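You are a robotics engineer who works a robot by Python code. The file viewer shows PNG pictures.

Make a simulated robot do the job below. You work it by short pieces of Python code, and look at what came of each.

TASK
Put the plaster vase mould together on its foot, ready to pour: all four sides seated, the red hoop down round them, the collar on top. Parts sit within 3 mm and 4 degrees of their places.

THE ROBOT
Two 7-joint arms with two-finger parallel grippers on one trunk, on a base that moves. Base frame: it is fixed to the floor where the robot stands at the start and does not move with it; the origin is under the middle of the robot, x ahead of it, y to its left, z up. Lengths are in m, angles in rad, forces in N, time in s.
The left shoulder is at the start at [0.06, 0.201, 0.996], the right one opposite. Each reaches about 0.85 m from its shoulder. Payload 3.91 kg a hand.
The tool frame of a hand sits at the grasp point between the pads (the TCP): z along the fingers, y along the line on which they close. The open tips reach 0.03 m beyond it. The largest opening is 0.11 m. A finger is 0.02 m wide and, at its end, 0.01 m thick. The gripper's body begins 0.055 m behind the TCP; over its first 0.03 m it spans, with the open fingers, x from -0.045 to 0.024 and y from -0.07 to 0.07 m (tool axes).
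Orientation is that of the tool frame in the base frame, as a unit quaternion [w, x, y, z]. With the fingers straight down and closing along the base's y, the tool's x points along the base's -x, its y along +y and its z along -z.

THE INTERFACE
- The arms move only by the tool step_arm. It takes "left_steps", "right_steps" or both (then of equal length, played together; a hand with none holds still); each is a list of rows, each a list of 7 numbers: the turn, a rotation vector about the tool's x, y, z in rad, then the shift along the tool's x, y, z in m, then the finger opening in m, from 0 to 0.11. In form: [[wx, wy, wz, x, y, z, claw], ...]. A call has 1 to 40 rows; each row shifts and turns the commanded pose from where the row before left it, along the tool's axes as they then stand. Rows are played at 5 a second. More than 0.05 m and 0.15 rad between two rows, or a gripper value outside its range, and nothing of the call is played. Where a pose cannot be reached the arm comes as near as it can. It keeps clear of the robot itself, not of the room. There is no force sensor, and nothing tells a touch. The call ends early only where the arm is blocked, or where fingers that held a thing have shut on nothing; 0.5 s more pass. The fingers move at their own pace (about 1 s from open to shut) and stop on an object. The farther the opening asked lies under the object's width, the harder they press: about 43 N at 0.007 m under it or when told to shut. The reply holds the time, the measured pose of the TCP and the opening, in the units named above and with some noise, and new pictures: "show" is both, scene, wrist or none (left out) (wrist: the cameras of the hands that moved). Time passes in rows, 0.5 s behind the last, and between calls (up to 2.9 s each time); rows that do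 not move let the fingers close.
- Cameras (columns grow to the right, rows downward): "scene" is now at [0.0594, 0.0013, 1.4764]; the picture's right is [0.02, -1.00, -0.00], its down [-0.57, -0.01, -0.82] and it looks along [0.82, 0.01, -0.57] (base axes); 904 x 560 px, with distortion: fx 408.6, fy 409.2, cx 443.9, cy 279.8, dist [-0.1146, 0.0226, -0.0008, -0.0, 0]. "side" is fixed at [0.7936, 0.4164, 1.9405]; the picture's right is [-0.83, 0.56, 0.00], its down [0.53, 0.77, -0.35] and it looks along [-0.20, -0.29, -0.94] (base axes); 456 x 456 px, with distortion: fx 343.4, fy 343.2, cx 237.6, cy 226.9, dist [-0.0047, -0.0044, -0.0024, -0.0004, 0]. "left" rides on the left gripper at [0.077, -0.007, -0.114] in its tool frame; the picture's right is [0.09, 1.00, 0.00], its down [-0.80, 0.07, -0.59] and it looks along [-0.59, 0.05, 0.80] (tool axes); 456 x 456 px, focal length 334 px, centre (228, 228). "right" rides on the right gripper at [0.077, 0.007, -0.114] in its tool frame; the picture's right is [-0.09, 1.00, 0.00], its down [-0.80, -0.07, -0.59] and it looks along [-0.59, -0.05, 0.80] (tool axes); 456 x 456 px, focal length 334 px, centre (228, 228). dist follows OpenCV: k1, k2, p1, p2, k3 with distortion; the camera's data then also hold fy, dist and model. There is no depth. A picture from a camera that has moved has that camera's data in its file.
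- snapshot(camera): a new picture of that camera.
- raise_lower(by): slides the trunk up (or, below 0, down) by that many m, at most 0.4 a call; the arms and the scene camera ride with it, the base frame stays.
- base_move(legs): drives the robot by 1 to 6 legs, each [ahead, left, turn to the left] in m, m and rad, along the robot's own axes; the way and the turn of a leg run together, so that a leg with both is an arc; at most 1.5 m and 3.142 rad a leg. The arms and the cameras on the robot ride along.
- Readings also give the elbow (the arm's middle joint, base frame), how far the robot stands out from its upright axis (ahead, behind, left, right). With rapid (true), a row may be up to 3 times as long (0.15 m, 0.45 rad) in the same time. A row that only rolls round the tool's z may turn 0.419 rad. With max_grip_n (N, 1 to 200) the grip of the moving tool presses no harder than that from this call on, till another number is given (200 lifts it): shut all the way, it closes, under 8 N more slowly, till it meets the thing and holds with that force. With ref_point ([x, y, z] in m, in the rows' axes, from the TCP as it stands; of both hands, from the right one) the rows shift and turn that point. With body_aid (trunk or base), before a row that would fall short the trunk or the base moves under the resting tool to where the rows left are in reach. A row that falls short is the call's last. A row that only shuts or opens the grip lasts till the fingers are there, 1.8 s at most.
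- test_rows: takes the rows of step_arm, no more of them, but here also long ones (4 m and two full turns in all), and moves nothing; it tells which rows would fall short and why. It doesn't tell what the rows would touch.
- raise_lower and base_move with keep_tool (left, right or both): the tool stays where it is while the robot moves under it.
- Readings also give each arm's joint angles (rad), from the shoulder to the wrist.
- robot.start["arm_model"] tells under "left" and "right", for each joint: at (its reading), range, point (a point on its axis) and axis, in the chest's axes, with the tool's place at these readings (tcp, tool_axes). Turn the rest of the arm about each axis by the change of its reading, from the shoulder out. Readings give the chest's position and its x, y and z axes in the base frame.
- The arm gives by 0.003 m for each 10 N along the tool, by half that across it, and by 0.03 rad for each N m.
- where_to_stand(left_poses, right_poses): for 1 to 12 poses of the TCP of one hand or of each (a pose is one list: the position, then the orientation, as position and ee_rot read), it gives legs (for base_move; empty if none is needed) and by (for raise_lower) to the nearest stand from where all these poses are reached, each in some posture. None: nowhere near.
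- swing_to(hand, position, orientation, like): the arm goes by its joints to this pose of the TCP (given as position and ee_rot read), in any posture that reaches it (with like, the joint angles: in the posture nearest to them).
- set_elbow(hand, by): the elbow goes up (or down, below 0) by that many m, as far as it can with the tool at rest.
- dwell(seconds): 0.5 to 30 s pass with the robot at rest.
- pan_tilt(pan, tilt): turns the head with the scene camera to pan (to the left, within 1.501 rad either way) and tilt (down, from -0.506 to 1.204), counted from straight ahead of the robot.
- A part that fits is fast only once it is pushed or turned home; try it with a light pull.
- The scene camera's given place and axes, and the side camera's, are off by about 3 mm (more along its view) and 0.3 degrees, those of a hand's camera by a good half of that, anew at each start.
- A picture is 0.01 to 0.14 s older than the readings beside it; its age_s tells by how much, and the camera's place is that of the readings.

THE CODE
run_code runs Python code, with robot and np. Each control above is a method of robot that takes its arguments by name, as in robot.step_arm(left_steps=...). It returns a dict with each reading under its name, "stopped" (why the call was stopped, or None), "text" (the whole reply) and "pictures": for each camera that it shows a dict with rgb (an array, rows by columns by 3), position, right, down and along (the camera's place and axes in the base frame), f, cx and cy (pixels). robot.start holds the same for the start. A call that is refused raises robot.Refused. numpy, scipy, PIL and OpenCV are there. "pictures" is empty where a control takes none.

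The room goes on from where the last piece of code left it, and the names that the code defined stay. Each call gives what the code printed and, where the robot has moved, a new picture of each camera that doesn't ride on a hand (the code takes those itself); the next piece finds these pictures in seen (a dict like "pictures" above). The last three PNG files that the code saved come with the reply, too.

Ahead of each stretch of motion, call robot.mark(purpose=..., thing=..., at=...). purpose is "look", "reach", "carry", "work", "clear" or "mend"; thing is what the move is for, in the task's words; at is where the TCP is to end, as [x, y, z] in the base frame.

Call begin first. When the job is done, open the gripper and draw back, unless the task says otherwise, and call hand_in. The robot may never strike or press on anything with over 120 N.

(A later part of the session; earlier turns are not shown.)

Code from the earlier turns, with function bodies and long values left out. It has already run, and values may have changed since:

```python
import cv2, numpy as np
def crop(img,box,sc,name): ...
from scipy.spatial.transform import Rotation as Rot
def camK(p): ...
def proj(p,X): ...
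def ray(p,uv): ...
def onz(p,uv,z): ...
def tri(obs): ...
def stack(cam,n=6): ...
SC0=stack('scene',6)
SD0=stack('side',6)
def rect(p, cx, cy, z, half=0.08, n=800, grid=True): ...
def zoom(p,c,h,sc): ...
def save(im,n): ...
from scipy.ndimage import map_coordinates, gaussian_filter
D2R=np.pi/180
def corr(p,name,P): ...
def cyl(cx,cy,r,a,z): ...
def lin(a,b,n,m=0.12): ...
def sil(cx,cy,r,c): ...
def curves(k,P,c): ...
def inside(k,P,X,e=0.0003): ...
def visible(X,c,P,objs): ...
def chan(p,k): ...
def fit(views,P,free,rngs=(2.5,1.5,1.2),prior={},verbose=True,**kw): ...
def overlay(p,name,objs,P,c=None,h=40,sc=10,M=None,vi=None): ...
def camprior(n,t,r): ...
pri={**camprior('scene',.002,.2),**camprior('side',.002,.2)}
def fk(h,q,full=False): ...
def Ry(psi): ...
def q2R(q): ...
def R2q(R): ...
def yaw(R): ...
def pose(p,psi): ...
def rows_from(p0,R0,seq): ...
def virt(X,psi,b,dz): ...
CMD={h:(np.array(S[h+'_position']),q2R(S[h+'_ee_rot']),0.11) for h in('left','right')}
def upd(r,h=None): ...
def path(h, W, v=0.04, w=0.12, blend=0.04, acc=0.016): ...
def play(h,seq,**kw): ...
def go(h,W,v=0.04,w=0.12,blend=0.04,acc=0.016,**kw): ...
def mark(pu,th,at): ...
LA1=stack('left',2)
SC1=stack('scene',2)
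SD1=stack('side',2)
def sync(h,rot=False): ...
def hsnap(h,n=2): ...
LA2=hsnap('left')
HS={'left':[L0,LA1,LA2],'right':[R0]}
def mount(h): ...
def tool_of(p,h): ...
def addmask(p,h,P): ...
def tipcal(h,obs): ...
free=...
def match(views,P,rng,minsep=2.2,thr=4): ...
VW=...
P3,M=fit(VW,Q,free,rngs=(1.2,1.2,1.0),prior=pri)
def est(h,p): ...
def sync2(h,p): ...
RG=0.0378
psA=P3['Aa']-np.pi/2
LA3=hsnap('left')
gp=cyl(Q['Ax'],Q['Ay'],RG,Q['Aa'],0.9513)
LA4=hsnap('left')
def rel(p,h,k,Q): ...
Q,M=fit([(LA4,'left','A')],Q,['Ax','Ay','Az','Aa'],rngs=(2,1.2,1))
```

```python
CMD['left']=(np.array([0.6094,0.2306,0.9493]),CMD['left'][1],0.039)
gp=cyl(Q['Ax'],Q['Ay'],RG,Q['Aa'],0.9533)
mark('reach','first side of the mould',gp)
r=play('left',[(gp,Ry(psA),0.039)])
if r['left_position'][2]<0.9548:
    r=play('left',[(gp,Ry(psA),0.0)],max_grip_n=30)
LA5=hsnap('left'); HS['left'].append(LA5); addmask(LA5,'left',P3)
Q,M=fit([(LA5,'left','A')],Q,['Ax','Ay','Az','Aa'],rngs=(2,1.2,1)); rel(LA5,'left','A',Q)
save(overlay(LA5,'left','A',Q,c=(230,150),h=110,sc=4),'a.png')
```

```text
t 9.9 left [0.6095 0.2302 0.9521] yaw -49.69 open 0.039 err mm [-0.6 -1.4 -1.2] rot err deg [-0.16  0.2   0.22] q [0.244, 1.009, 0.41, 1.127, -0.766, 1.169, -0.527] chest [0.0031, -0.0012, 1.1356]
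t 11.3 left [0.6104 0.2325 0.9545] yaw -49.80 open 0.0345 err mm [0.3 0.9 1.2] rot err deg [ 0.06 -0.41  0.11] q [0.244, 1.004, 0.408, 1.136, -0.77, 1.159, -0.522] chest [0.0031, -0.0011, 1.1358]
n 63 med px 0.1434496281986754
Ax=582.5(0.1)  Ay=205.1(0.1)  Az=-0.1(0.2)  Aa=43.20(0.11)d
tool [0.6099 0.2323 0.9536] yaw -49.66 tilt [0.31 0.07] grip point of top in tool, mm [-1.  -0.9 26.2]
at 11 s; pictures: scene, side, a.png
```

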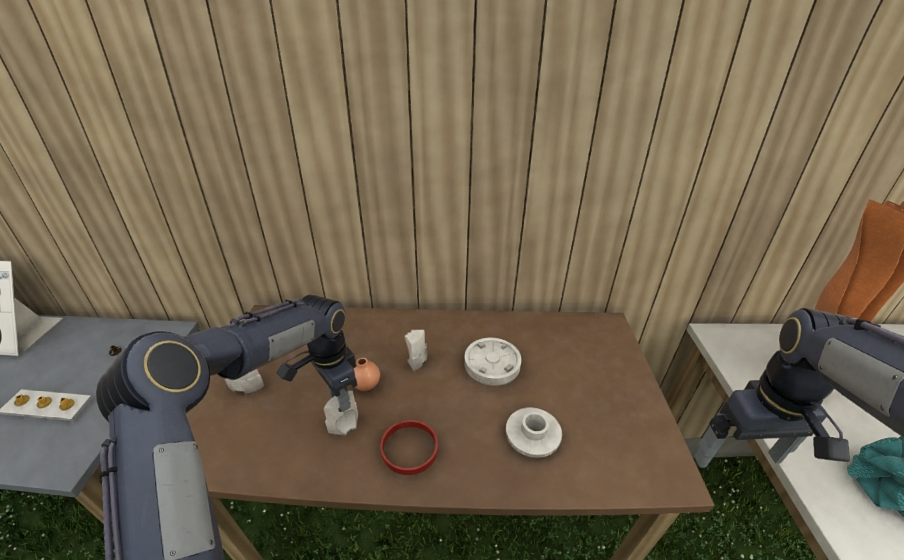

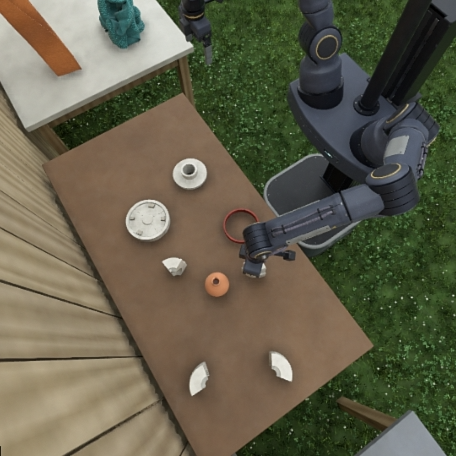

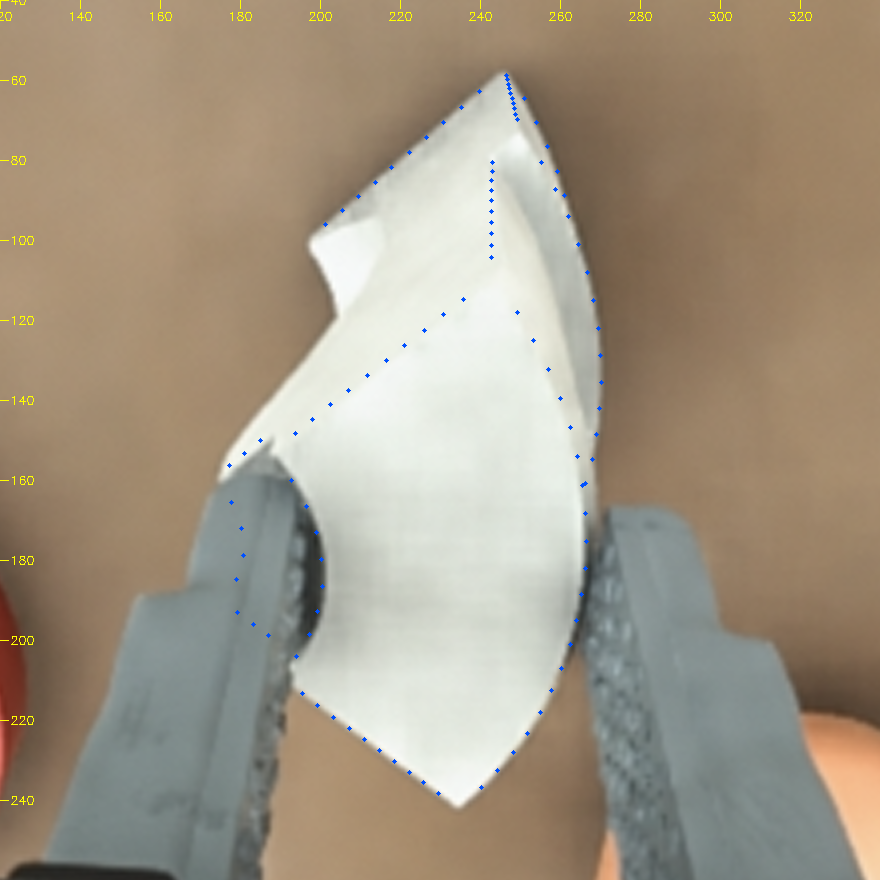

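```python
up=CMD['left'][0]+[0,0,0.03]
mark('carry','first side of the mould',up)
r=go('left',[(up,psA,0.0)],acc=0.006)
LA6=hsnap('left'); HS['left'].append(LA6); addmask(LA6,'left',P3)
Q['Az']+=0.03
Q,M=fit([(LA6,'left','A')],Q,['Ax','Ay','Az','Aa'],rngs=(2.5,1.2,1)); rel(LA6,'left','A',Q)
save(np.hstack([zoom(LA5,(230,150),110,4),overlay(LA6,'left','A',Q,c=(230,150),h=110,sc=4)]),'a.png')
```

```text
t 12.8 left [0.6102 0.2313 0.9841] yaw -49.80 open 0.0345 err mm [ 0.1 -0.3  0.8] rot err deg [-0.04 -0.36  0.11] q [0.241, 0.963, 0.445, 1.126, -0.768, 1.223, -0.525] chest [0.0032, -0.0011, 1.1358]
n 56 med px 0.1175483814165045
Ax=583.4(0.1)  Ay=205.3(0.1)  Az=30.3(0.2)  Aa=43.09(0.12)d
tool [0.6109 0.2322 0.9838] yaw -49.69 tilt [0.38 0.1 ] grip point of top in tool, mm [-0.9 -0.7 26. ]
at 13 s; pictures: scene, side, a.png
```

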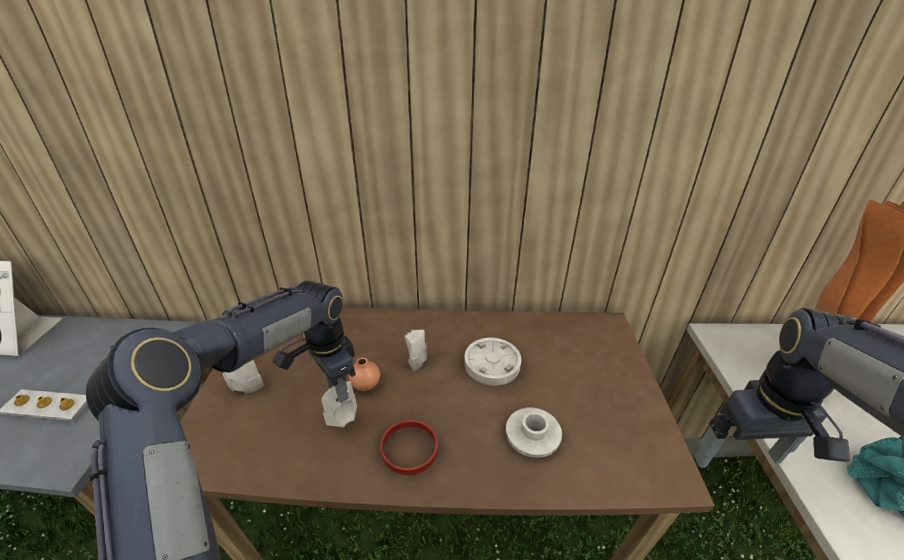

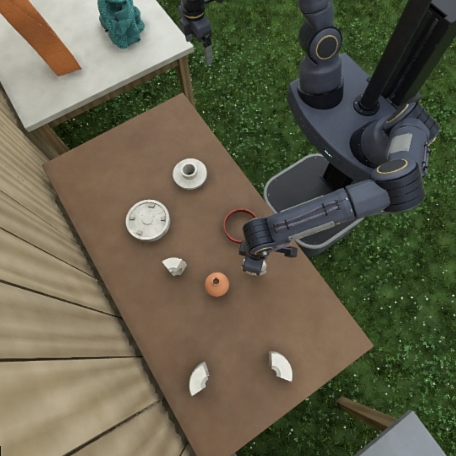

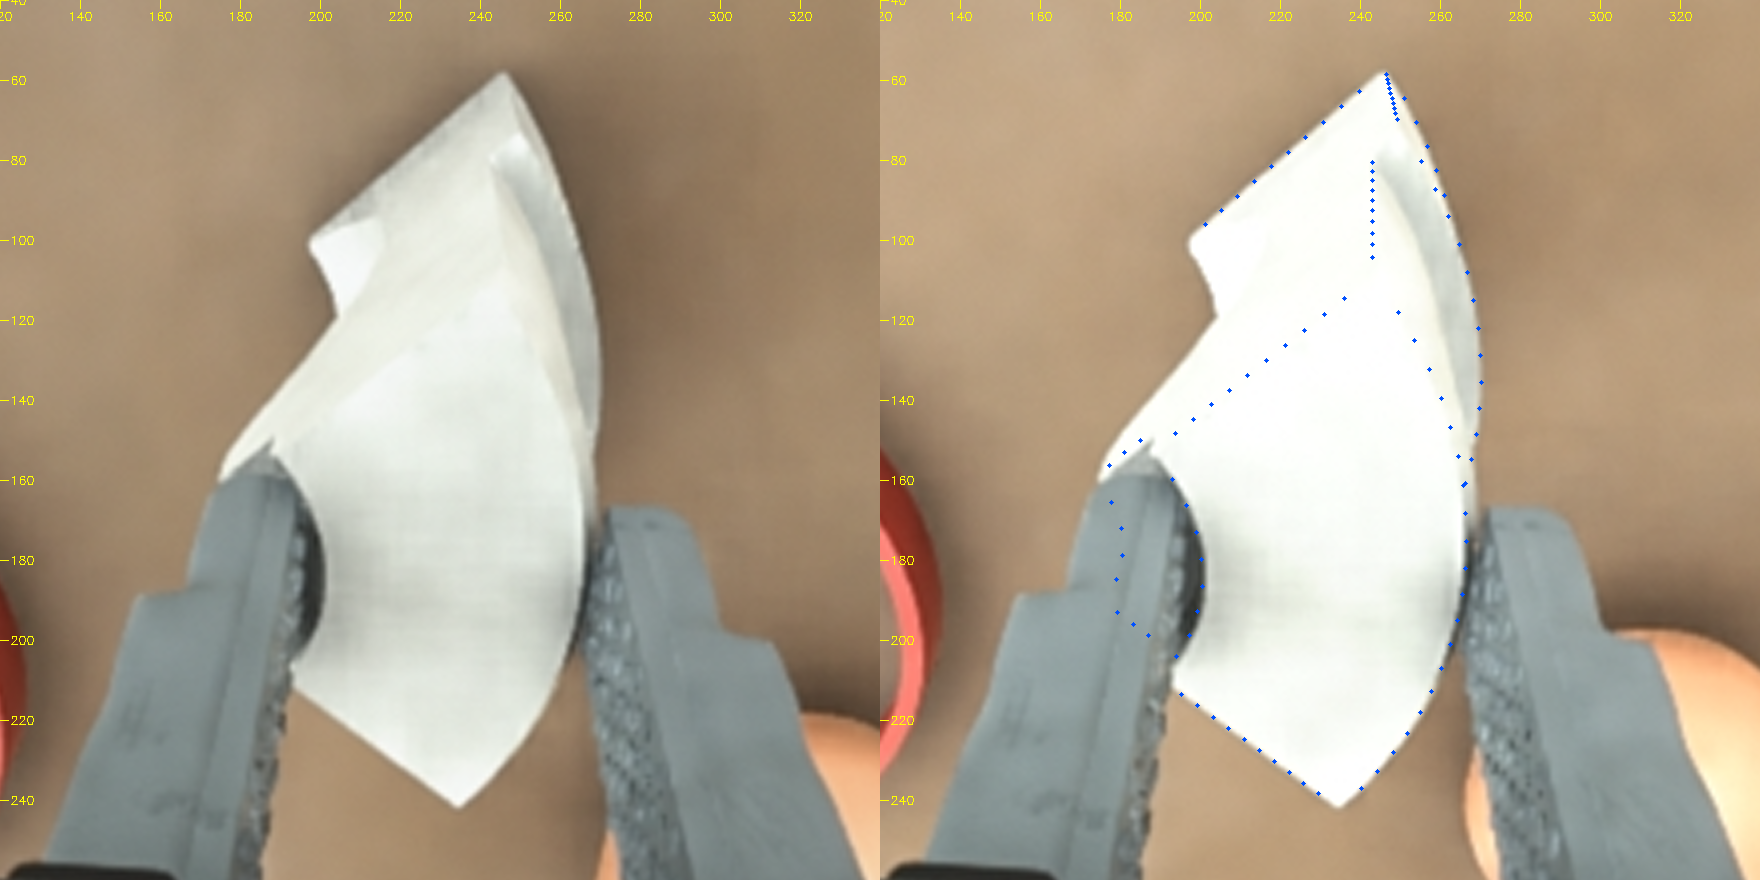

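```python
QA=dict(Q)
def br(p): 
    q=dict(p); q['rgb']=(255*np.clip(p['rgb']/140.,0,1)**0.8).astype(np.uint8); return q
save(np.hstack([zoom(br(SD0),(335,145),80,5.5),zoom(br(SD1),(335,145),80,5.5)]),'a.png')
```

```text
at 13 s; pictures: a.png
```

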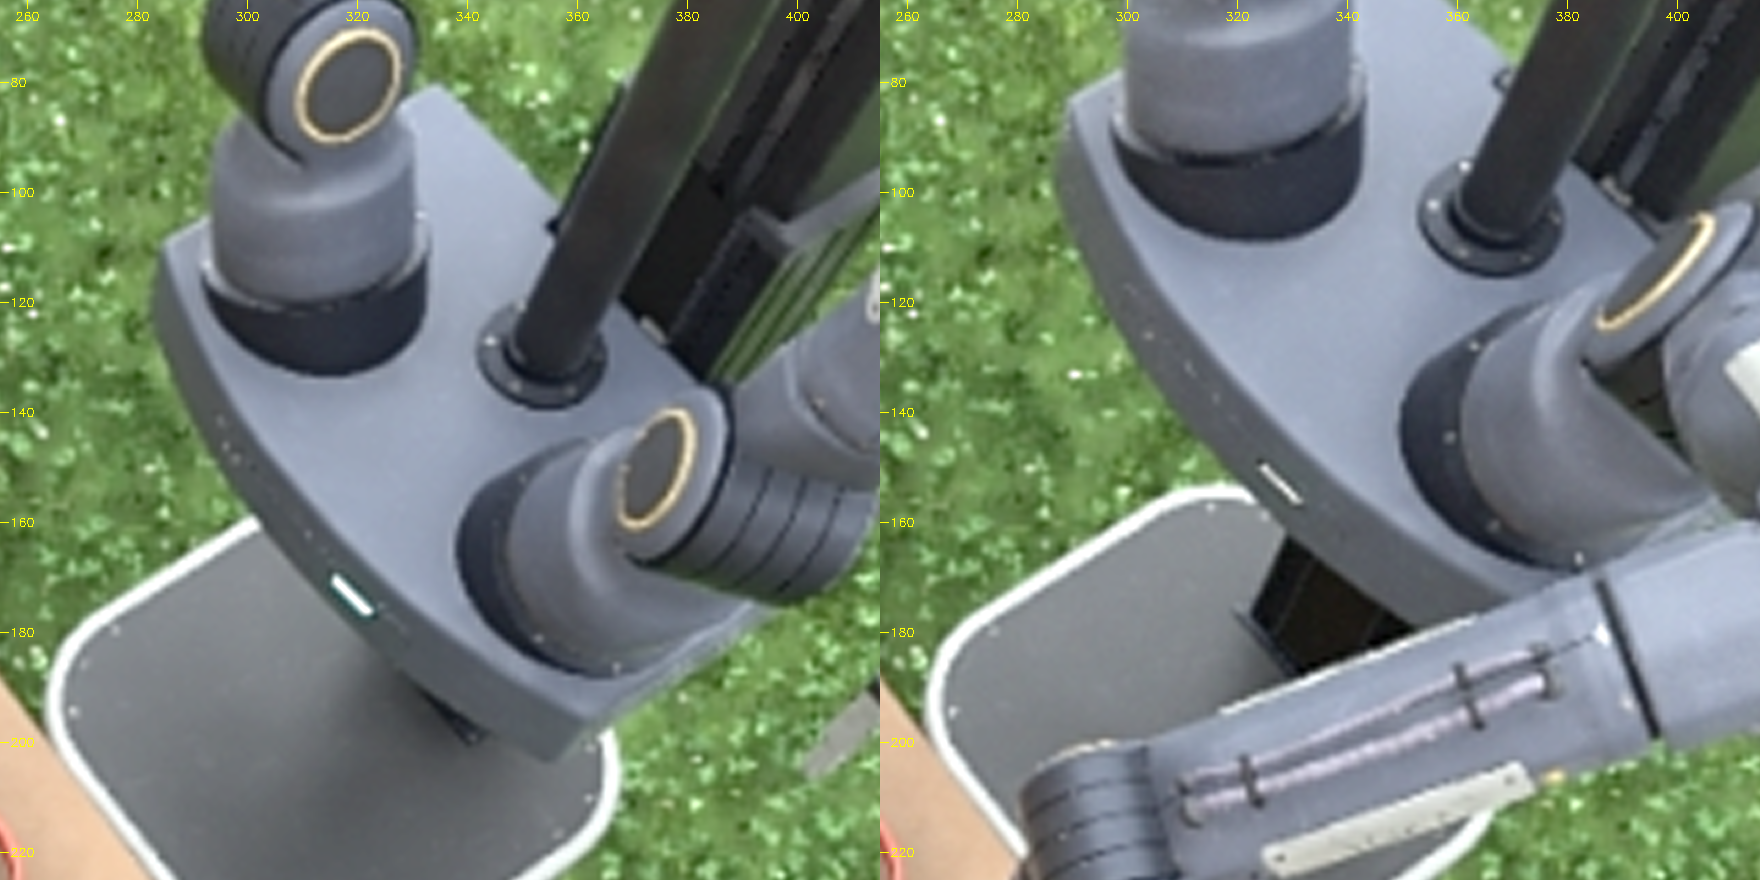

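```python
qs=corr(SD0,'side',P3); qs2=dict(qs); qs2['position']=qs['position']-[0.002,0,0.1414]
for a,b in [((319,173.3),(327.8,153)),((285.2,109.5),(289.3,83.7)),((283,122),(287,97)),((353.5,129.5),(366,104.7)),((298,148),(304.6,125.3))]: print(tri([(qs,a),(qs2,b)]))
for z in (0.76,0.78): print(onz(qs,[(283,122),(290,142),(302,160),(315,175),(330,188),(355,204)],z).round(3).tolist())
```

```text
(array([0.18405777, 0.05931896, 0.79292373]), [np.float64(0.00019235060807159637), np.float64(0.00019235060807163063)])
(array([ 0.11989258, -0.23988515,  0.80584736]), [np.float64(0.0006881116614142379), np.float64(0.0006881116614142971)])
(array([ 0.16620485, -0.19407988,  0.81072644]), [np.float64(0.0006054441326826393), np.float64(0.0006054441326824379)])
(array([-0.02533235, -0.00172988,  0.83019974]), [np.float64(0.0002467406539466198), np.float64(0.0002467406539465251)])
(array([ 0.18802045, -0.06692586,  0.80693467]), [np.float64(0.0007683233313801057), np.float64(0.0007683233313799272)])
[[0.137, -0.221, 0.76], [0.173, -0.128, 0.76], [0.184, -0.035, 0.76], [0.184, 0.046, 0.76], [0.172, 0.122, 0.76], [0.138, 0.227, 0.76]]
[[0.149, -0.21, 0.78], [0.183, -0.119, 0.78], [0.195, -0.027, 0.78], [0.194, 0.052, 0.78], [0.183, 0.127, 0.78], [0.149, 0.23, 0.78]]
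at 13 s; pictures: none, as the robot has not moved
```

```python
mark('carry','first side of the mould',[0.73,-0.028,1.03])
r=go('left',[(np.array([0.585,0.19,1.025]),-25*D2R,0.0),(np.array([0.503,0.062,1.03]),58.6*D2R,0.0)],w=0.14)
r=robot.base_move(legs=[[0.228,0.043,-15*D2R]]); upd(r); print(r['text'])
for h in CMD: CMD[h]=(np.array(r[h+'_position']),Ry(yaw(q2R(r[h+'_ee_rot']))),CMD[h][2])
LA7=hsnap('left',3); HS['left'].append(LA7); addmask(LA7,'left',P3)
print(tool_of(LA7,'left'))
save(overlay(LA7,'left','F',P3,c=(150,140),h=150,sc=4),'a.png')
```

```text
t 16.5 left [0.5033 0.0619 1.0299] yaw 58.82 open 0.0345 err mm [ 0.3 -0.1 -0.1] rot err deg [ 0.06 -0.1   0.22] q [-0.29, 0.756, 0.101, 1.513, -0.459, 1.054, 1.66] chest [0.0028, -0.0016, 1.1363]
t: 18.6
left_position: [0.734, -0.0552, 1.0311]
left_ee_rot: [-0.001, -0.374, 0.927, 0.0]
left_opening: 0.0345
left_joint angles: [-0.29, 0.757, 0.101, 1.51, -0.459, 1.056, 1.658]
left_elbow: [0.5613, 0.1566, 1.3884]
right_position: [0.4827, -0.4936, 1.1134]
right_ee_rot: [-0.001, 0.13, 0.992, 0.001]
right_opening: 0.1099
right_joint angles: [0.337, 0.136, -0.112, 1.716, -0.328, 1.155, -0.333]
right_elbow: [0.2475, -0.3323, 1.4462]
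trunk travel left (down, up): [-0.58, 0.01]
robot x, y, heading: [0.2294, 0.0137, -0.259]
stands out: [0.565, 0.287, 0.29, 0.495]
chest position: [0.2325, 0.013, 1.1353]
chest axes: [[0.9664, -0.2569, -0.0023], [0.2569, 0.9664, 0.0008], [0.002, -0.0013, 1.0]]
head pan, tilt: [0.017, 0.604]
(array([ 0.7325153 , -0.05512188,  1.03087009]), array([[-7.21577491e-01, -6.92331830e-01, -1.60031454e-03],
       [-6.92333570e-01,  7.21574147e-01,  2.23110456e-03],
       [-3.89919104e-04,  2.71786632e-03, -9.99996231e-01]]))
at 19 s; pictures: scene, side, a.png
```

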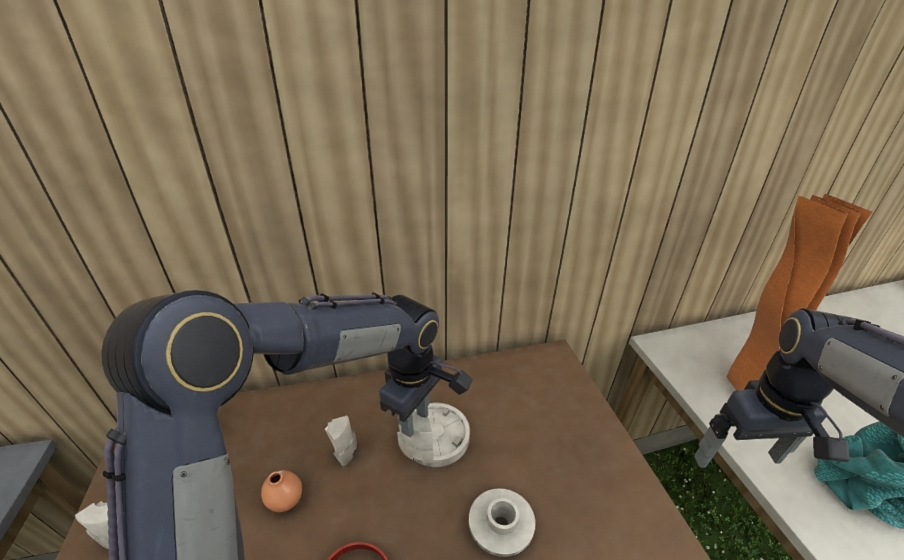

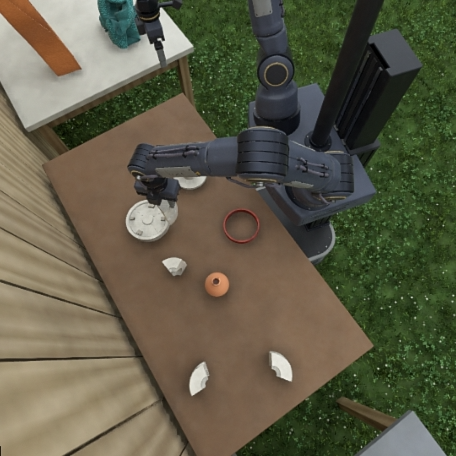

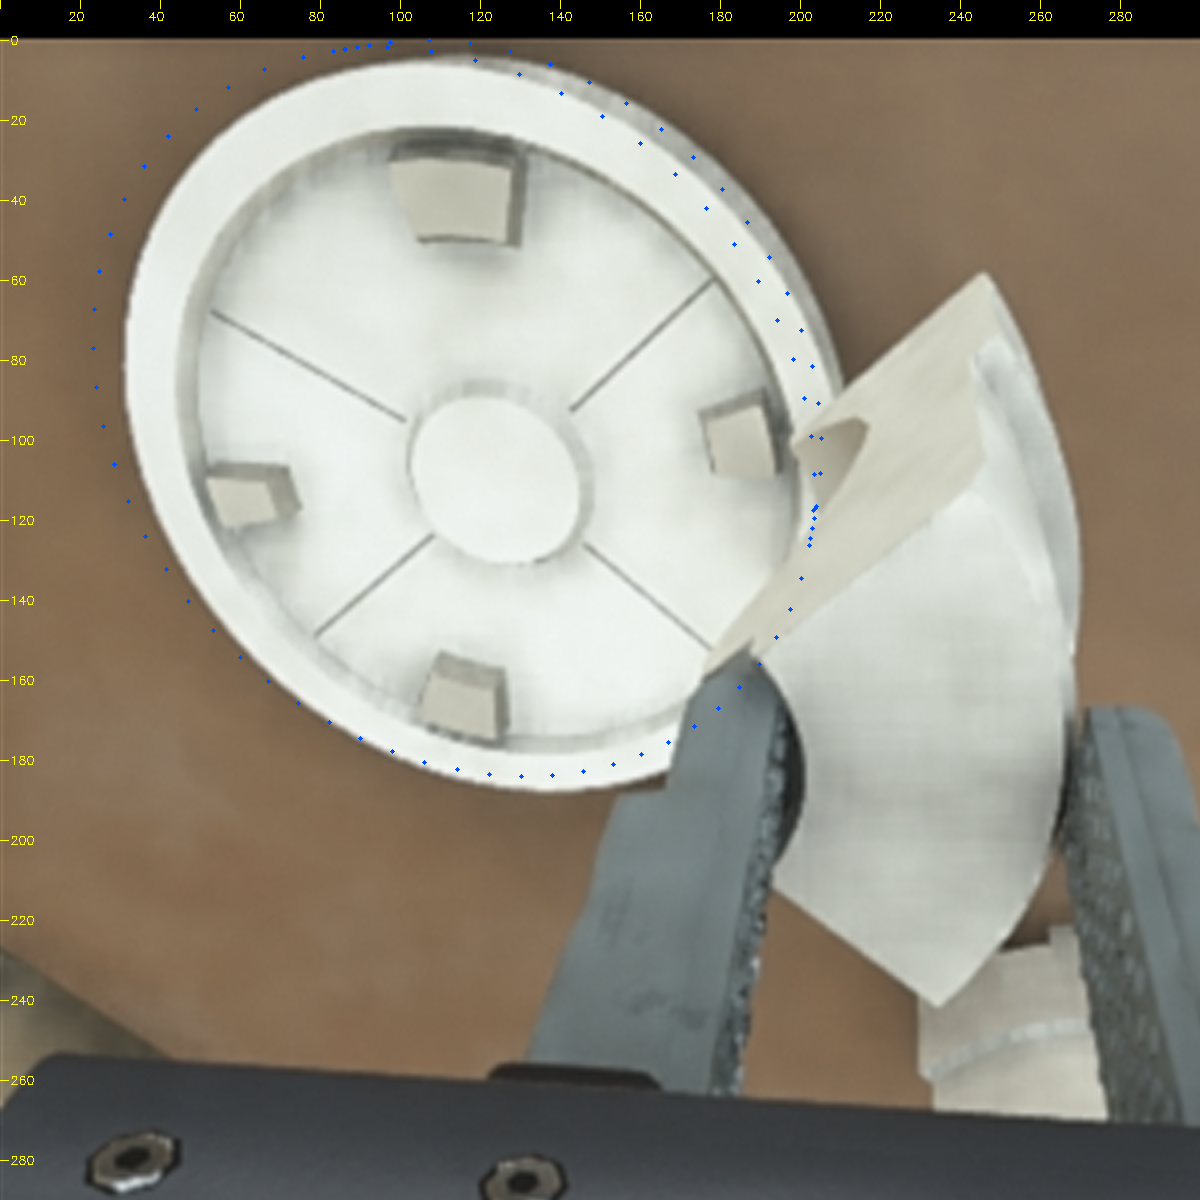

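```python
_curves,_inside=curves,inside
def tiltT(k,P):
    u,v=P.get(k+'3',0.),P.get(k+'4',0.)
    if u==0 and v==0: return None
    return Rot.from_rotvec([u,v,0]).as_matrix(),np.array([P[k+'x'],P[k+'y'],P['zt']+P.get(k+'z',0)])
def curves(k,P,c):
    C=_curves(k,P,c)
    if k=='F' and 'L0a' in P:
        x,y=P['Fx'],P['Fy']; z0=P['zt']+P.get('Fz',0); full=np.linspace(0,2*np.pi,61)[:-1]
        C['rim']=cyl(x,y,P['Fi'],full,z0+P['Fh'])
    T=tiltT(k,P)
    if T: C={n:(X-T[1])@T[0].T+T[1] for n,X in C.items()}
    return C
def inside(k,P,X,e=0.0003):
    T=tiltT(k,P)
    if T: X=(X-T[1])@T[0]+T[1]
    return _inside(k,P,X,e)
def setpose(Q,k,o,R):
    Q[k+'x'],Q[k+'y']=o[:2]; Q[k+'z']=o[2]-Q['zt']; z=R[:,2]; ax=np.cross([0,0,1],z); s=np.linalg.norm(ax)
    rv=ax/(s+1e-12)*np.arcsin(s); Q[k+'3'],Q[k+'4']=rv[:2]; Rz=Rot.from_rotvec(-rv).as_matrix()@R; Q[k+'a']=np.arctan2(Rz[1,0],Rz[0,0])
def getpose(Q,k):
    return np.array([Q[k+'x'],Q[k+'y'],Q['zt']+Q.get(k+'z',0)]),Rot.from_rotvec([Q.get(k+'3',0),Q.get(k+'4',0),0]).as_matrix()@Rot.from_euler('z',Q.get(k+'a',0)).as_matrix()
def carried(Q,k,h,p0,p1):
    t0,R0_=tool_of(p0,h); t1,R1=tool_of(p1,h); o,R=getpose(Q,k); Q=dict(Q); setpose(Q,k,R1@R0_.T@(o-t0)+t1,R1@R0_.T@R); return Q
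Q=carried(QA,'A','left',LA6,LA7); Q['L0a']=0; Q['Fi']=0.0625; Q['Fz']=0.
q=corr(LA7,'left',Q); c=onz(q,[(123.7,110)],0.8645)[0]; print(c); Q['Fx'],Q['Fy']=c[:2]
LA7['occ']='AF'
Q,M=fit([(LA7,'left','AF')],Q,['Ax','Ay','Az','Aa','Fx','Fy','Fz','Fi'],rngs=(2,1.2,1)); rel(LA7,'left','A',Q)
SC2=stack('scene',2); SD2=stack('side',2)
m=np.zeros((560,904),bool); m[:470,:433]=1; m[:,:370]=0; SC2['mask']=m
Q2,M=fit([(SC2,'scene','BFK')],P3,['Bx','By','Ba','Fx','Fy','Kx','Ky'],rngs=(3,2,1))
Q3,M=fit([(SD2,'side','BCDF')],P3,['Bx','By','Cx','Cy','Dx','Dy','Fx','Fy'],rngs=(1.5,1))
for z in (0.856,0.858,0.860):
    X=onz(q,[(52.5,67.7),(101,95),(142.5,92.5),(178,60),(146,126),(177.5,152.3),(108.3,123.7),(78.7,148.7)],z+Q['Fz'])-[Q['Fx'],Q['Fy'],0]
    print(z,(np.hypot(X[:,0],X[:,1])*1e3).round(1),(np.arctan2(X[:,1],X[:,0])/D2R).round(1),[round(np.arctan2(*(X[a]-X[b])[1::-1])/D2R,1) for a,b in((0,1),(3,2),(5,4),(7,6))])
save(np.hstack([overlay(LA7,'left','AF',Q,c=(150,130),h=130,sc=900/260),rect(q,Q['Fx'],Q['Fy'],0.858+Q['Fz'],half=0.075,n=900)]),'a.png')
```

```text
[ 0.80566212 -0.10664833  0.8645    ]
n 166 med px 0.12901587477949356
Ax=761.0(0.1)  Ay=-81.3(0.1)  Az=77.3(0.2)  Aa=136.47(0.13)d  Fx=805.1(0.1)  Fy=-106.1(0.0)  Fz=2.6(0.2)  Fi=63.0(0.0)
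tool [ 0.7325 -0.0551  1.0309] yaw 43.82 tilt [-0.09  0.13] grip point of top in tool, mm [-0.7 -0.9 26.1]
scene pos sd [0. 0. 0.] px sd 0.4003256031394859
side pos sd [0. 0. 0.] px sd 0.40032830614548065
n 231 med px 0.10064536800441622
Bx=832.7(0.3)  By=118.5(0.2)  Ba=241.90(0.47)d  Fx=806.5(0.1)  Fy=-112.6(0.2)  Kx=594.4(0.1)  Ky=-186.6(0.1)
n 195 med px 0.0811273804570531
Bx=834.0(0.3)  By=119.0(0.3)  Cx=751.7(0.2)  Cy=508.0(0.3)  Dx=904.8(0.2)  Dy=433.4(0.3)  Fx=808.6(0.3)  Fy=-112.2(0.2)
0.856 [61.3 21.8 19.9 59.6 21.2 56.5 22.8 62.2] [-71.8 -69.7 177.3 176.8  91.2  93.4  -4.4  -5. ] [np.float64(-72.9), np.float64(176.5), np.float64(94.7), np.float64(-5.4)]
0.858 [60.6 21.4 20.6 60.1 21.1 56.1 21.8 61. ] [-72.6 -72.  177.6 176.9  93.5  94.2  -4.7  -5.1] [np.float64(-72.9), np.float64(176.5), np.float64(94.7), np.float64(-5.4)]
0.86 [60.  21.  21.3 60.5 20.9 55.7 20.8 59.7] [-73.4 -74.2 177.9 177.   95.9  95.1  -5.1  -5.3] [np.float64(-72.9), np.float64(176.5), np.float64(94.7), np.float64(-5.4)]
at 19 s; pictures: a.png
```

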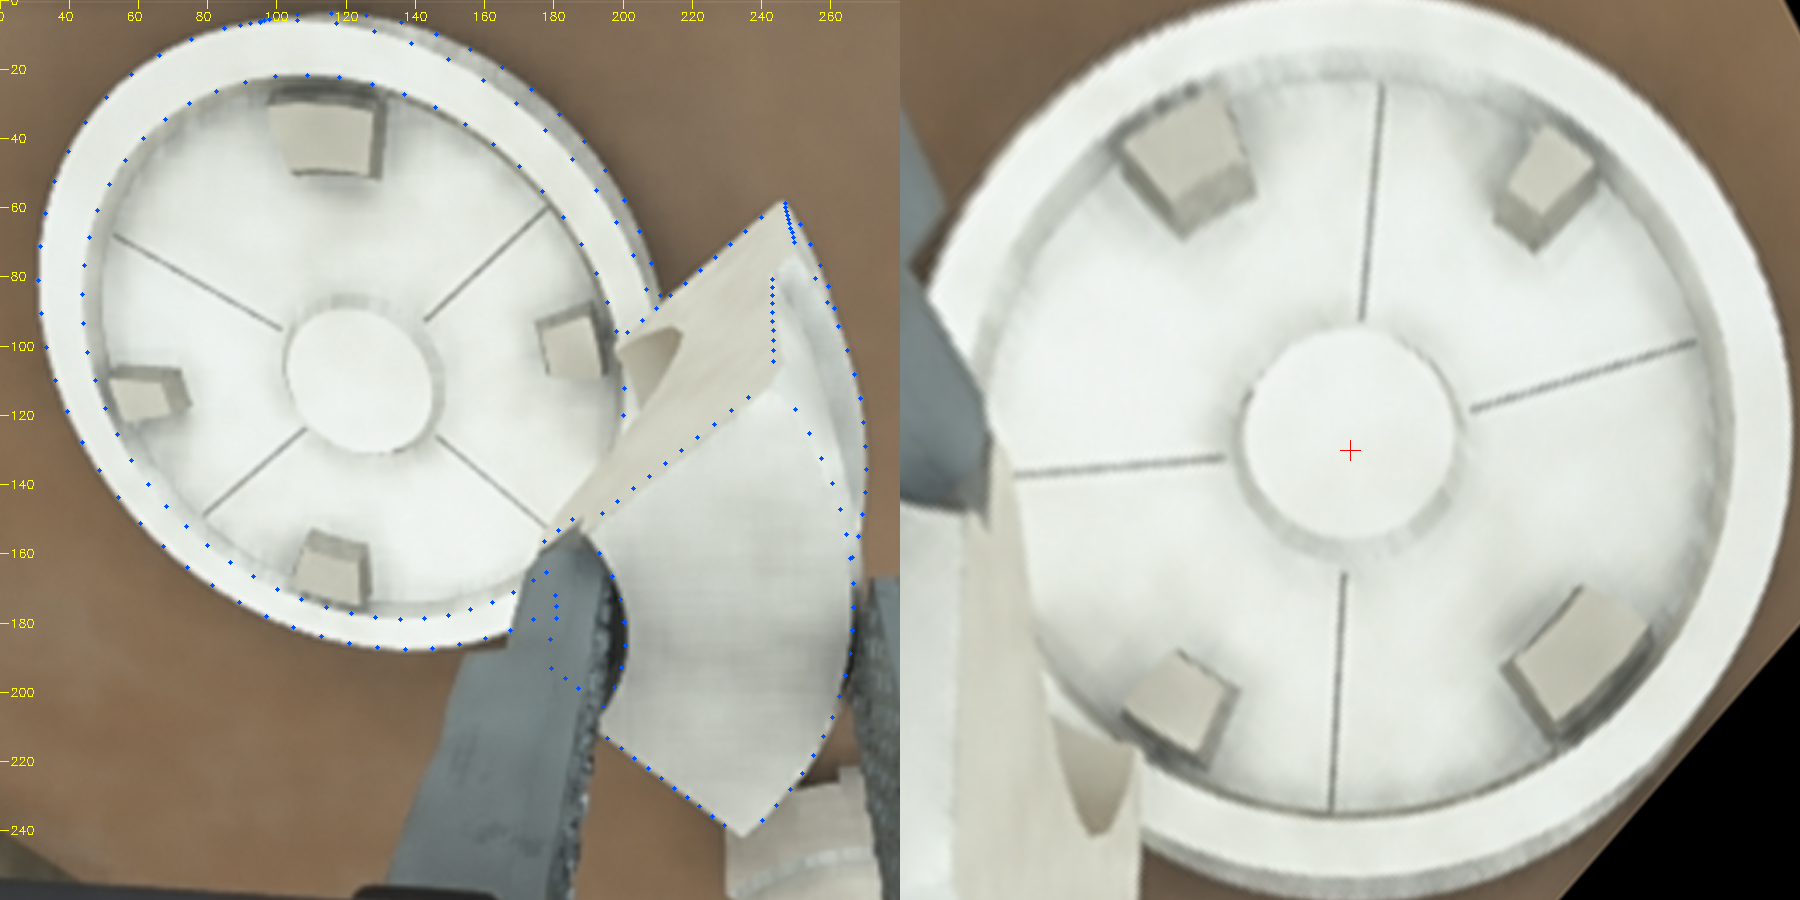

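```python
TG=dict(A=135.7*D2R,B=-39.1*D2R,C=231.9*D2R,D=44.7*D2R)
wrap=lambda a:(a+np.pi)%(2*np.pi)-np.pi
def aim(h,p,Q,k,dz=0.,dr=0.,da=0.,tilt=False,zseat=0.020,dxy=(0,0)):
    # commanded pose that takes the held part k to its seat, as both are seen in picture p
    t,R=tool_of(p,h); o,Ro=getpose(Q,k); a=TG[k]+da if k in TG else Q.get(k+'a',0)
    o1=cyl(Q['Fx']+dxy[0],Q['Fy']+dxy[1],dr,a,Q['zt']+Q['Fz']+zseat+dz)
    dR=Rot.from_euler('z',a).as_matrix()@Ro.T if tilt else Rot.from_euler('z',wrap(a-Q.get(k+'a',0))).as_matrix()
    return CMD[h][0]+(o1+dR@(t-o)-t),dR@CMD[h][1]
def off(Q,k,zseat=0.020):
    d=np.array([Q[k+'x']-Q['Fx'],Q[k+'y']-Q['Fy']]); a=TG.get(k,0)
    print(k,'radial %.1f tang %.1f dz %.1f mm, yaw %.2f'%(1e3*(d@[np.cos(a),np.sin(a)]),1e3*(d@[-np.sin(a),np.cos(a)]),1e3*(Q[k+'z']-Q['Fz']-zseat),wrap(Q.get(k+'a',0)-a)/D2R),'tilt',round(Q.get(k+'3',0)/D2R,2),round(Q.get(k+'4',0)/D2R,2))
QA7=dict(Q)
p,R=aim('left',LA7,Q,'A',dz=0.013)
mark('carry','first side of the mould',p)
r=go('left',[(p+[0,0,0.012],R,0.0),(p,R,0.0)],acc=0.01)
LA8=hsnap('left',3); HS['left'].append(LA8); addmask(LA8,'left',P3)
Q=carried(Q,'A','left',LA7,LA8)
Q,M=fit([(LA8,'left','AF')],Q,['Ax','Ay','Az','Aa','Fx','Fy','Fz'],rngs=(2,1.2,1)); rel(LA8,'left','A',Q); off(Q,'A')
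save(overlay(LA8,'left','AF',Q,c=(190,130),h=135,sc=4),'a.png')
```

```text
t 20.0 left [ 0.7778 -0.0794  0.9886] yaw 43.43 open 0.0345 err mm [-0.6  0.3 -0.8] rot err deg [ 0.15 -0.06  0.26] q [-0.271, 0.946, 0.084, 1.304, -0.464, 1.059, 1.604] chest [0.2321, 0.0131, 1.1353]
n 127 med px 0.13815581511622974
Ax=804.4(0.1)  Ay=-106.9(0.1)  Az=36.8(0.2)  Aa=135.15(0.12)d  Fx=805.7(0.1)  Fy=-107.2(0.0)  Fz=3.4(0.1)
tool [ 0.7771 -0.0801  0.9895] yaw 43.36 tilt [0.02 0.13] grip point of top in tool, mm [-0.2 -0.5 25.2]
A radial 1.1 tang 0.8 dz 13.5 mm, yaw -0.55 tilt -0.22 -0.14
at 20 s; pictures: scene, side, a.png
```

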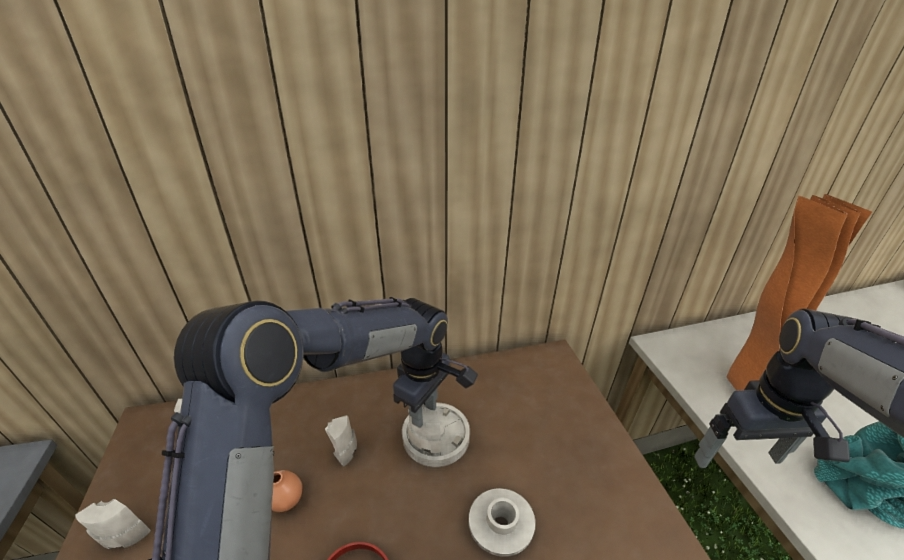

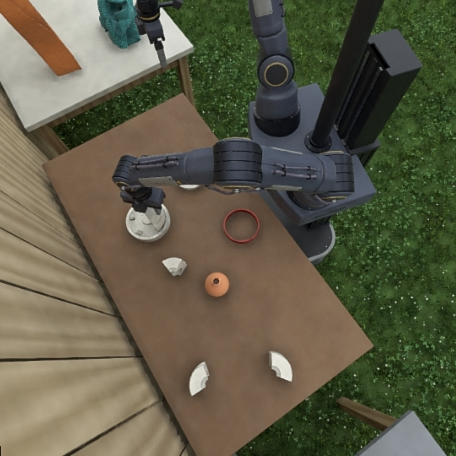

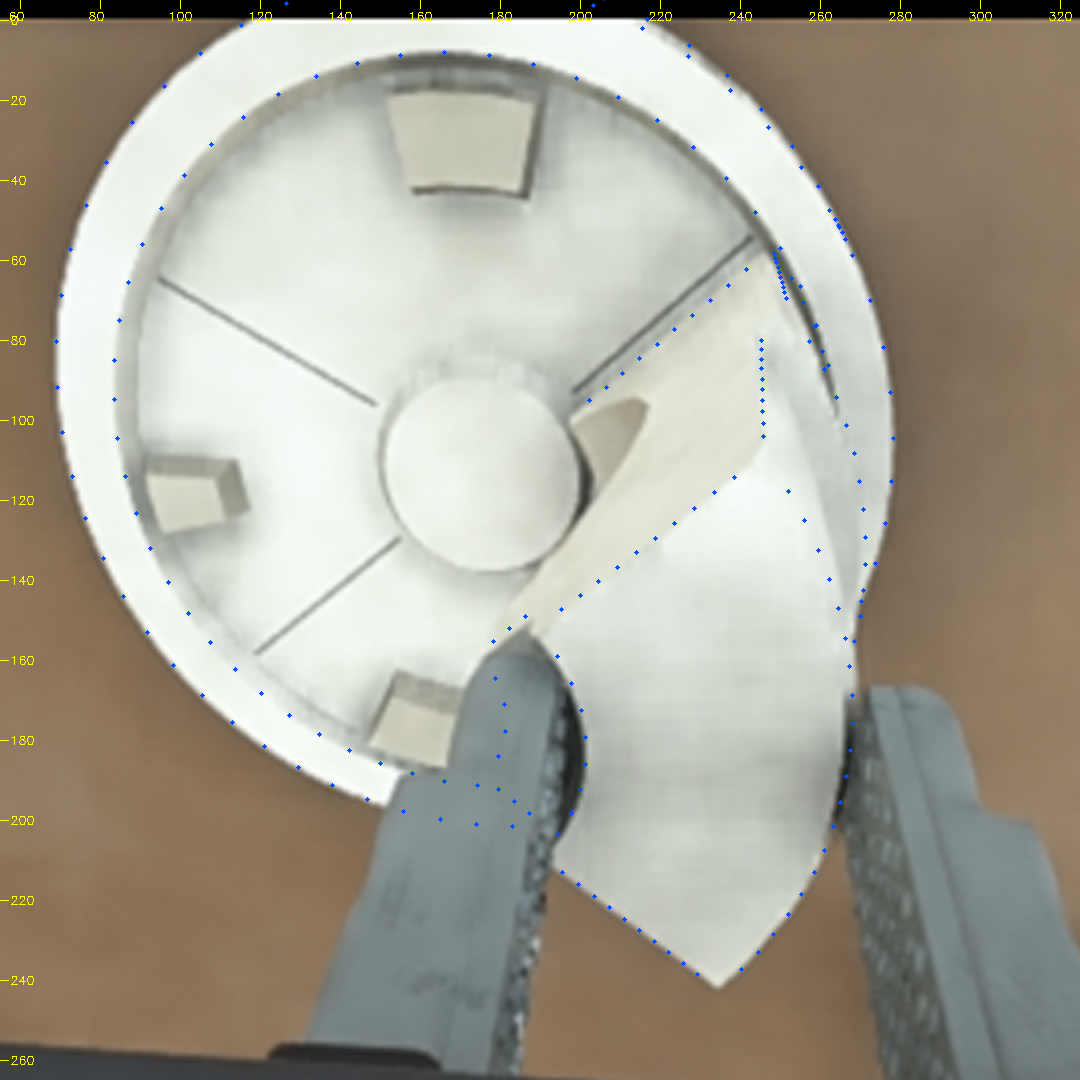

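```python
Qc=carried(QA7,'A','left',LA7,LA8)
for k in ('Fx','Fy','Fz'): Qc[k]=Q[k]
off(Qc,'A')
q=corr(LA7,'left',QA7); X=onz(q,[(197.5,100.5),(246.3,57.7)],QA7['zt']+QA7['Az']); print('piece rb,Rl',np.hypot(X[:,0]-QA7['Ax'],X[:,1]-QA7['Ay']))
q=corr(LA8,'left',Qc); X=onz(q,[(150.8,111),(199.7,115),(176,88.7),(177,137.5)],Qc['zt']+Qc['Fz']+0.0253); print('boss',np.hypot(X[:,0]-Qc['Fx'],X[:,1]-Qc['Fy']))
p,R=aim('left',LA8,Qc,'A',dz=-0.0005,dr=0.0005)
mark('carry','first side of the mould',p)
r=go('left',[(p+[0,0,0.009],R,0.0),(p,R,0.0)],acc=0.003,v=0.006)
LA9=hsnap('left',3); HS['left'].append(LA9); addmask(LA9,'left',P3)
Q=carried(Qc,'A','left',LA8,LA9); LA9['occ']='AF'
Q,M=fit([(LA9,'left','F')],Q,['Fx','Fy','Fz'],rngs=(2,1.2,1)); rel(LA9,'left','A',Q); off(Q,'A')
save(overlay(LA9,'left','AF',Q,c=(190,130),h=135,sc=4),'a.png')
```

```text
A radial 0.7 tang -0.3 dz 12.7 mm, yaw 0.31 tilt -0.22 -0.14
piece rb,Rl [0.02019417 0.06110751]
boss [0.01724076 0.01715067 0.01757277 0.01678654]
t 21.4 left [ 0.7782 -0.0821  0.9744] yaw 42.82 open 0.0345 err mm [-0.3 -2.2 -1.8] rot err deg [ 0.21  0.08 -0.05] q [-0.265, 0.969, 0.079, 1.306, -0.469, 1.035, 1.599] chest [0.2321, 0.0131, 1.1354]
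n 74 med px 0.1234026685237091
Fx=806.1(0.0)  Fy=-106.0(0.0)  Fz=0.6(0.1)
tool [ 0.778  -0.0799  0.9741] yaw 42.89 tilt [-0.13  0.23] grip point of top in tool, mm [-0.7 -0.6 26.1]
A radial 0.0 tang 0.3 dz -0.1 mm, yaw -0.16 tilt -0.12 0.02
at 21 s; pictures: scene, side, a.png
```

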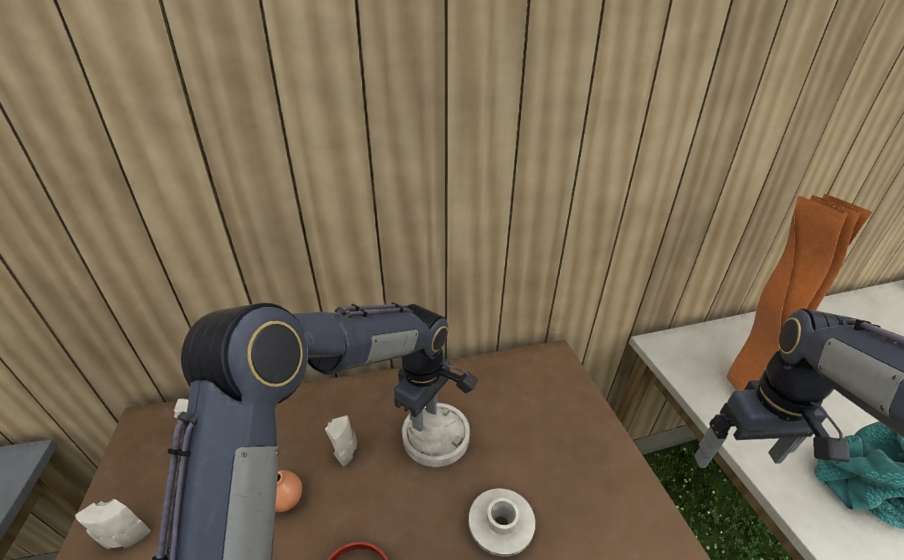

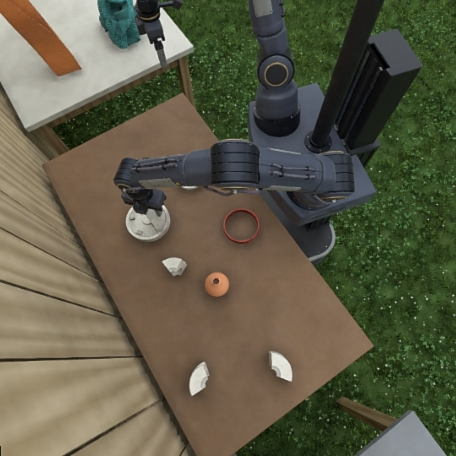

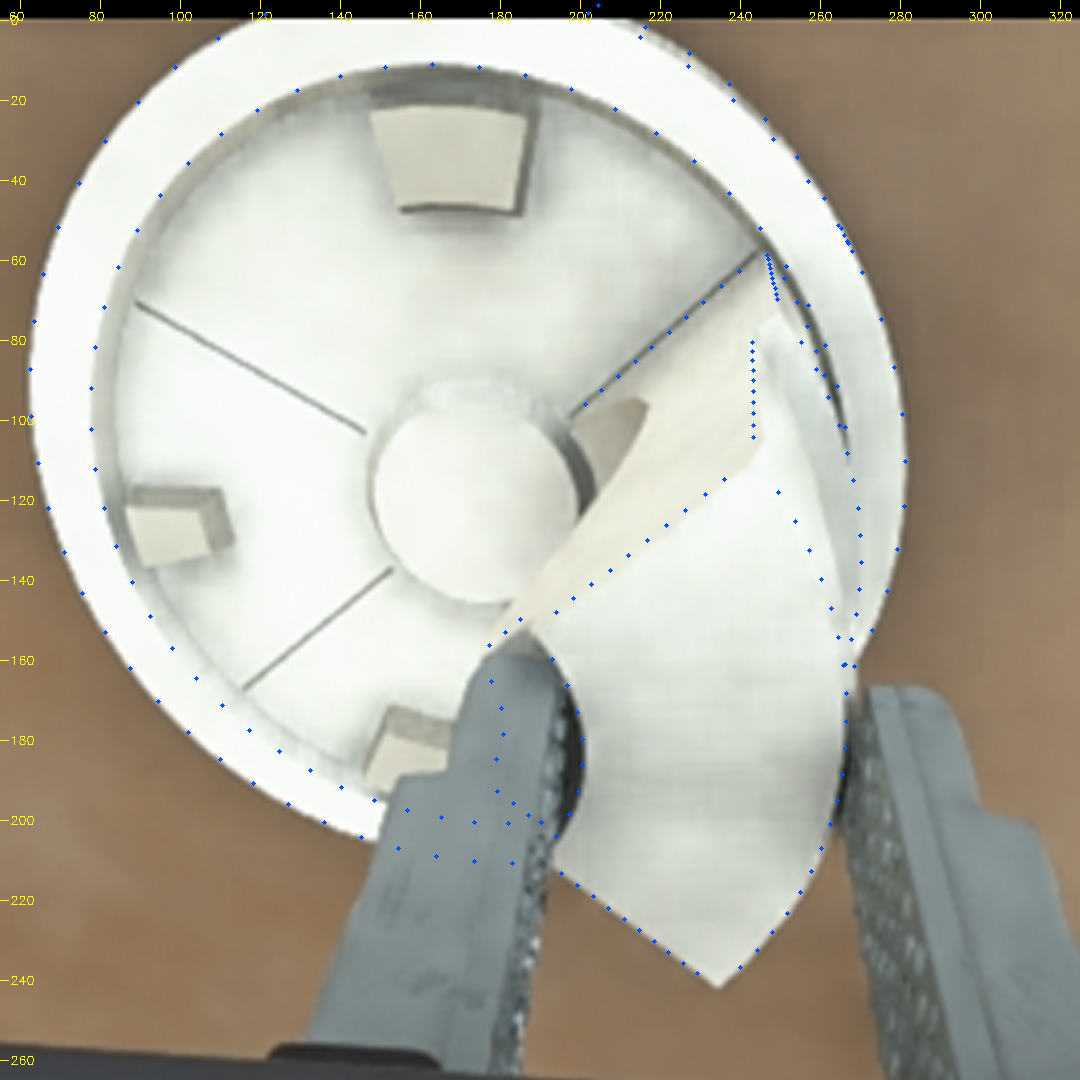

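```python
SEAT={'A':(Q['Ax']-Q['Fx'],Q['Ay']-Q['Fy'],Q['Aa'])}
PB=dict(P3); PB.update(L0a=0,Fi=0.063,Fz=0.,rb=0.0202)
p0,R0c,_=CMD['left']
mark('clear','first side of the mould',p0+[0,0,0.04])
r=play('left',[(p0,R0c,0.05)])
LA10=hsnap('left',1); HS['left'].append(LA10)
hov=cyl(PB['Bx']-0.002,PB['By']+0.003,RG,PB['Ba'],0.978); psB=PB['Ba']-1.5*np.pi
mark('reach','second side of the mould',hov)
r=go('left',[(p0+[0,0,0.05],R0c,0.05),(hov+[0,0,0.035],psB,0.052),(hov,psB,0.052)],blend=0.025)
LB1=hsnap('left'); HS['left'].append(LB1); addmask(LB1,'left',P3)
Q,M=fit([(LB1,'left','B')],PB,['Bx','By','Bz','Ba'],rngs=(5,3,2,1.2,1)); rel(LB1,'left','B',Q)
save(np.hstack([zoom(LA10,(190,130),135,3),overlay(LB1,'left','B',Q,c=(220,135),h=135,sc=3)]),'a.png')
```

```text
t 22.7 left [ 0.7784 -0.082   0.9741] yaw 42.82 open 0.0497 err mm [-0.1 -2.1 -2.1] rot err deg [ 0.21  0.08 -0.05] q [-0.265, 0.969, 0.079, 1.306, -0.469, 1.033, 1.599] chest [0.2333, 0.0124, 1.1373]
t 26.4 left [0.8158 0.0901 0.9743] yaw -27.66 open 0.0524 err mm [ 1.1  1.3 -3.7] rot err deg [ 0.11 -0.03  0.02] q [0.195, 0.798, 0.297, 1.452, -0.67, 1.031, 0.178] chest [0.2334, 0.0134, 1.1362]
n 95 med px 0.3067110546585299
Bx=832.3(0.1)  By=121.4(0.1)  Bz=0.8(0.2)  Ba=241.62(0.14)d
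tool [0.8147 0.0887 0.9752] yaw -27.67 tilt [-0.01  0.11] grip point of top in tool, mm [ 0.  -0.7 47. ]
at 26 s; pictures: scene, side, a.png
```

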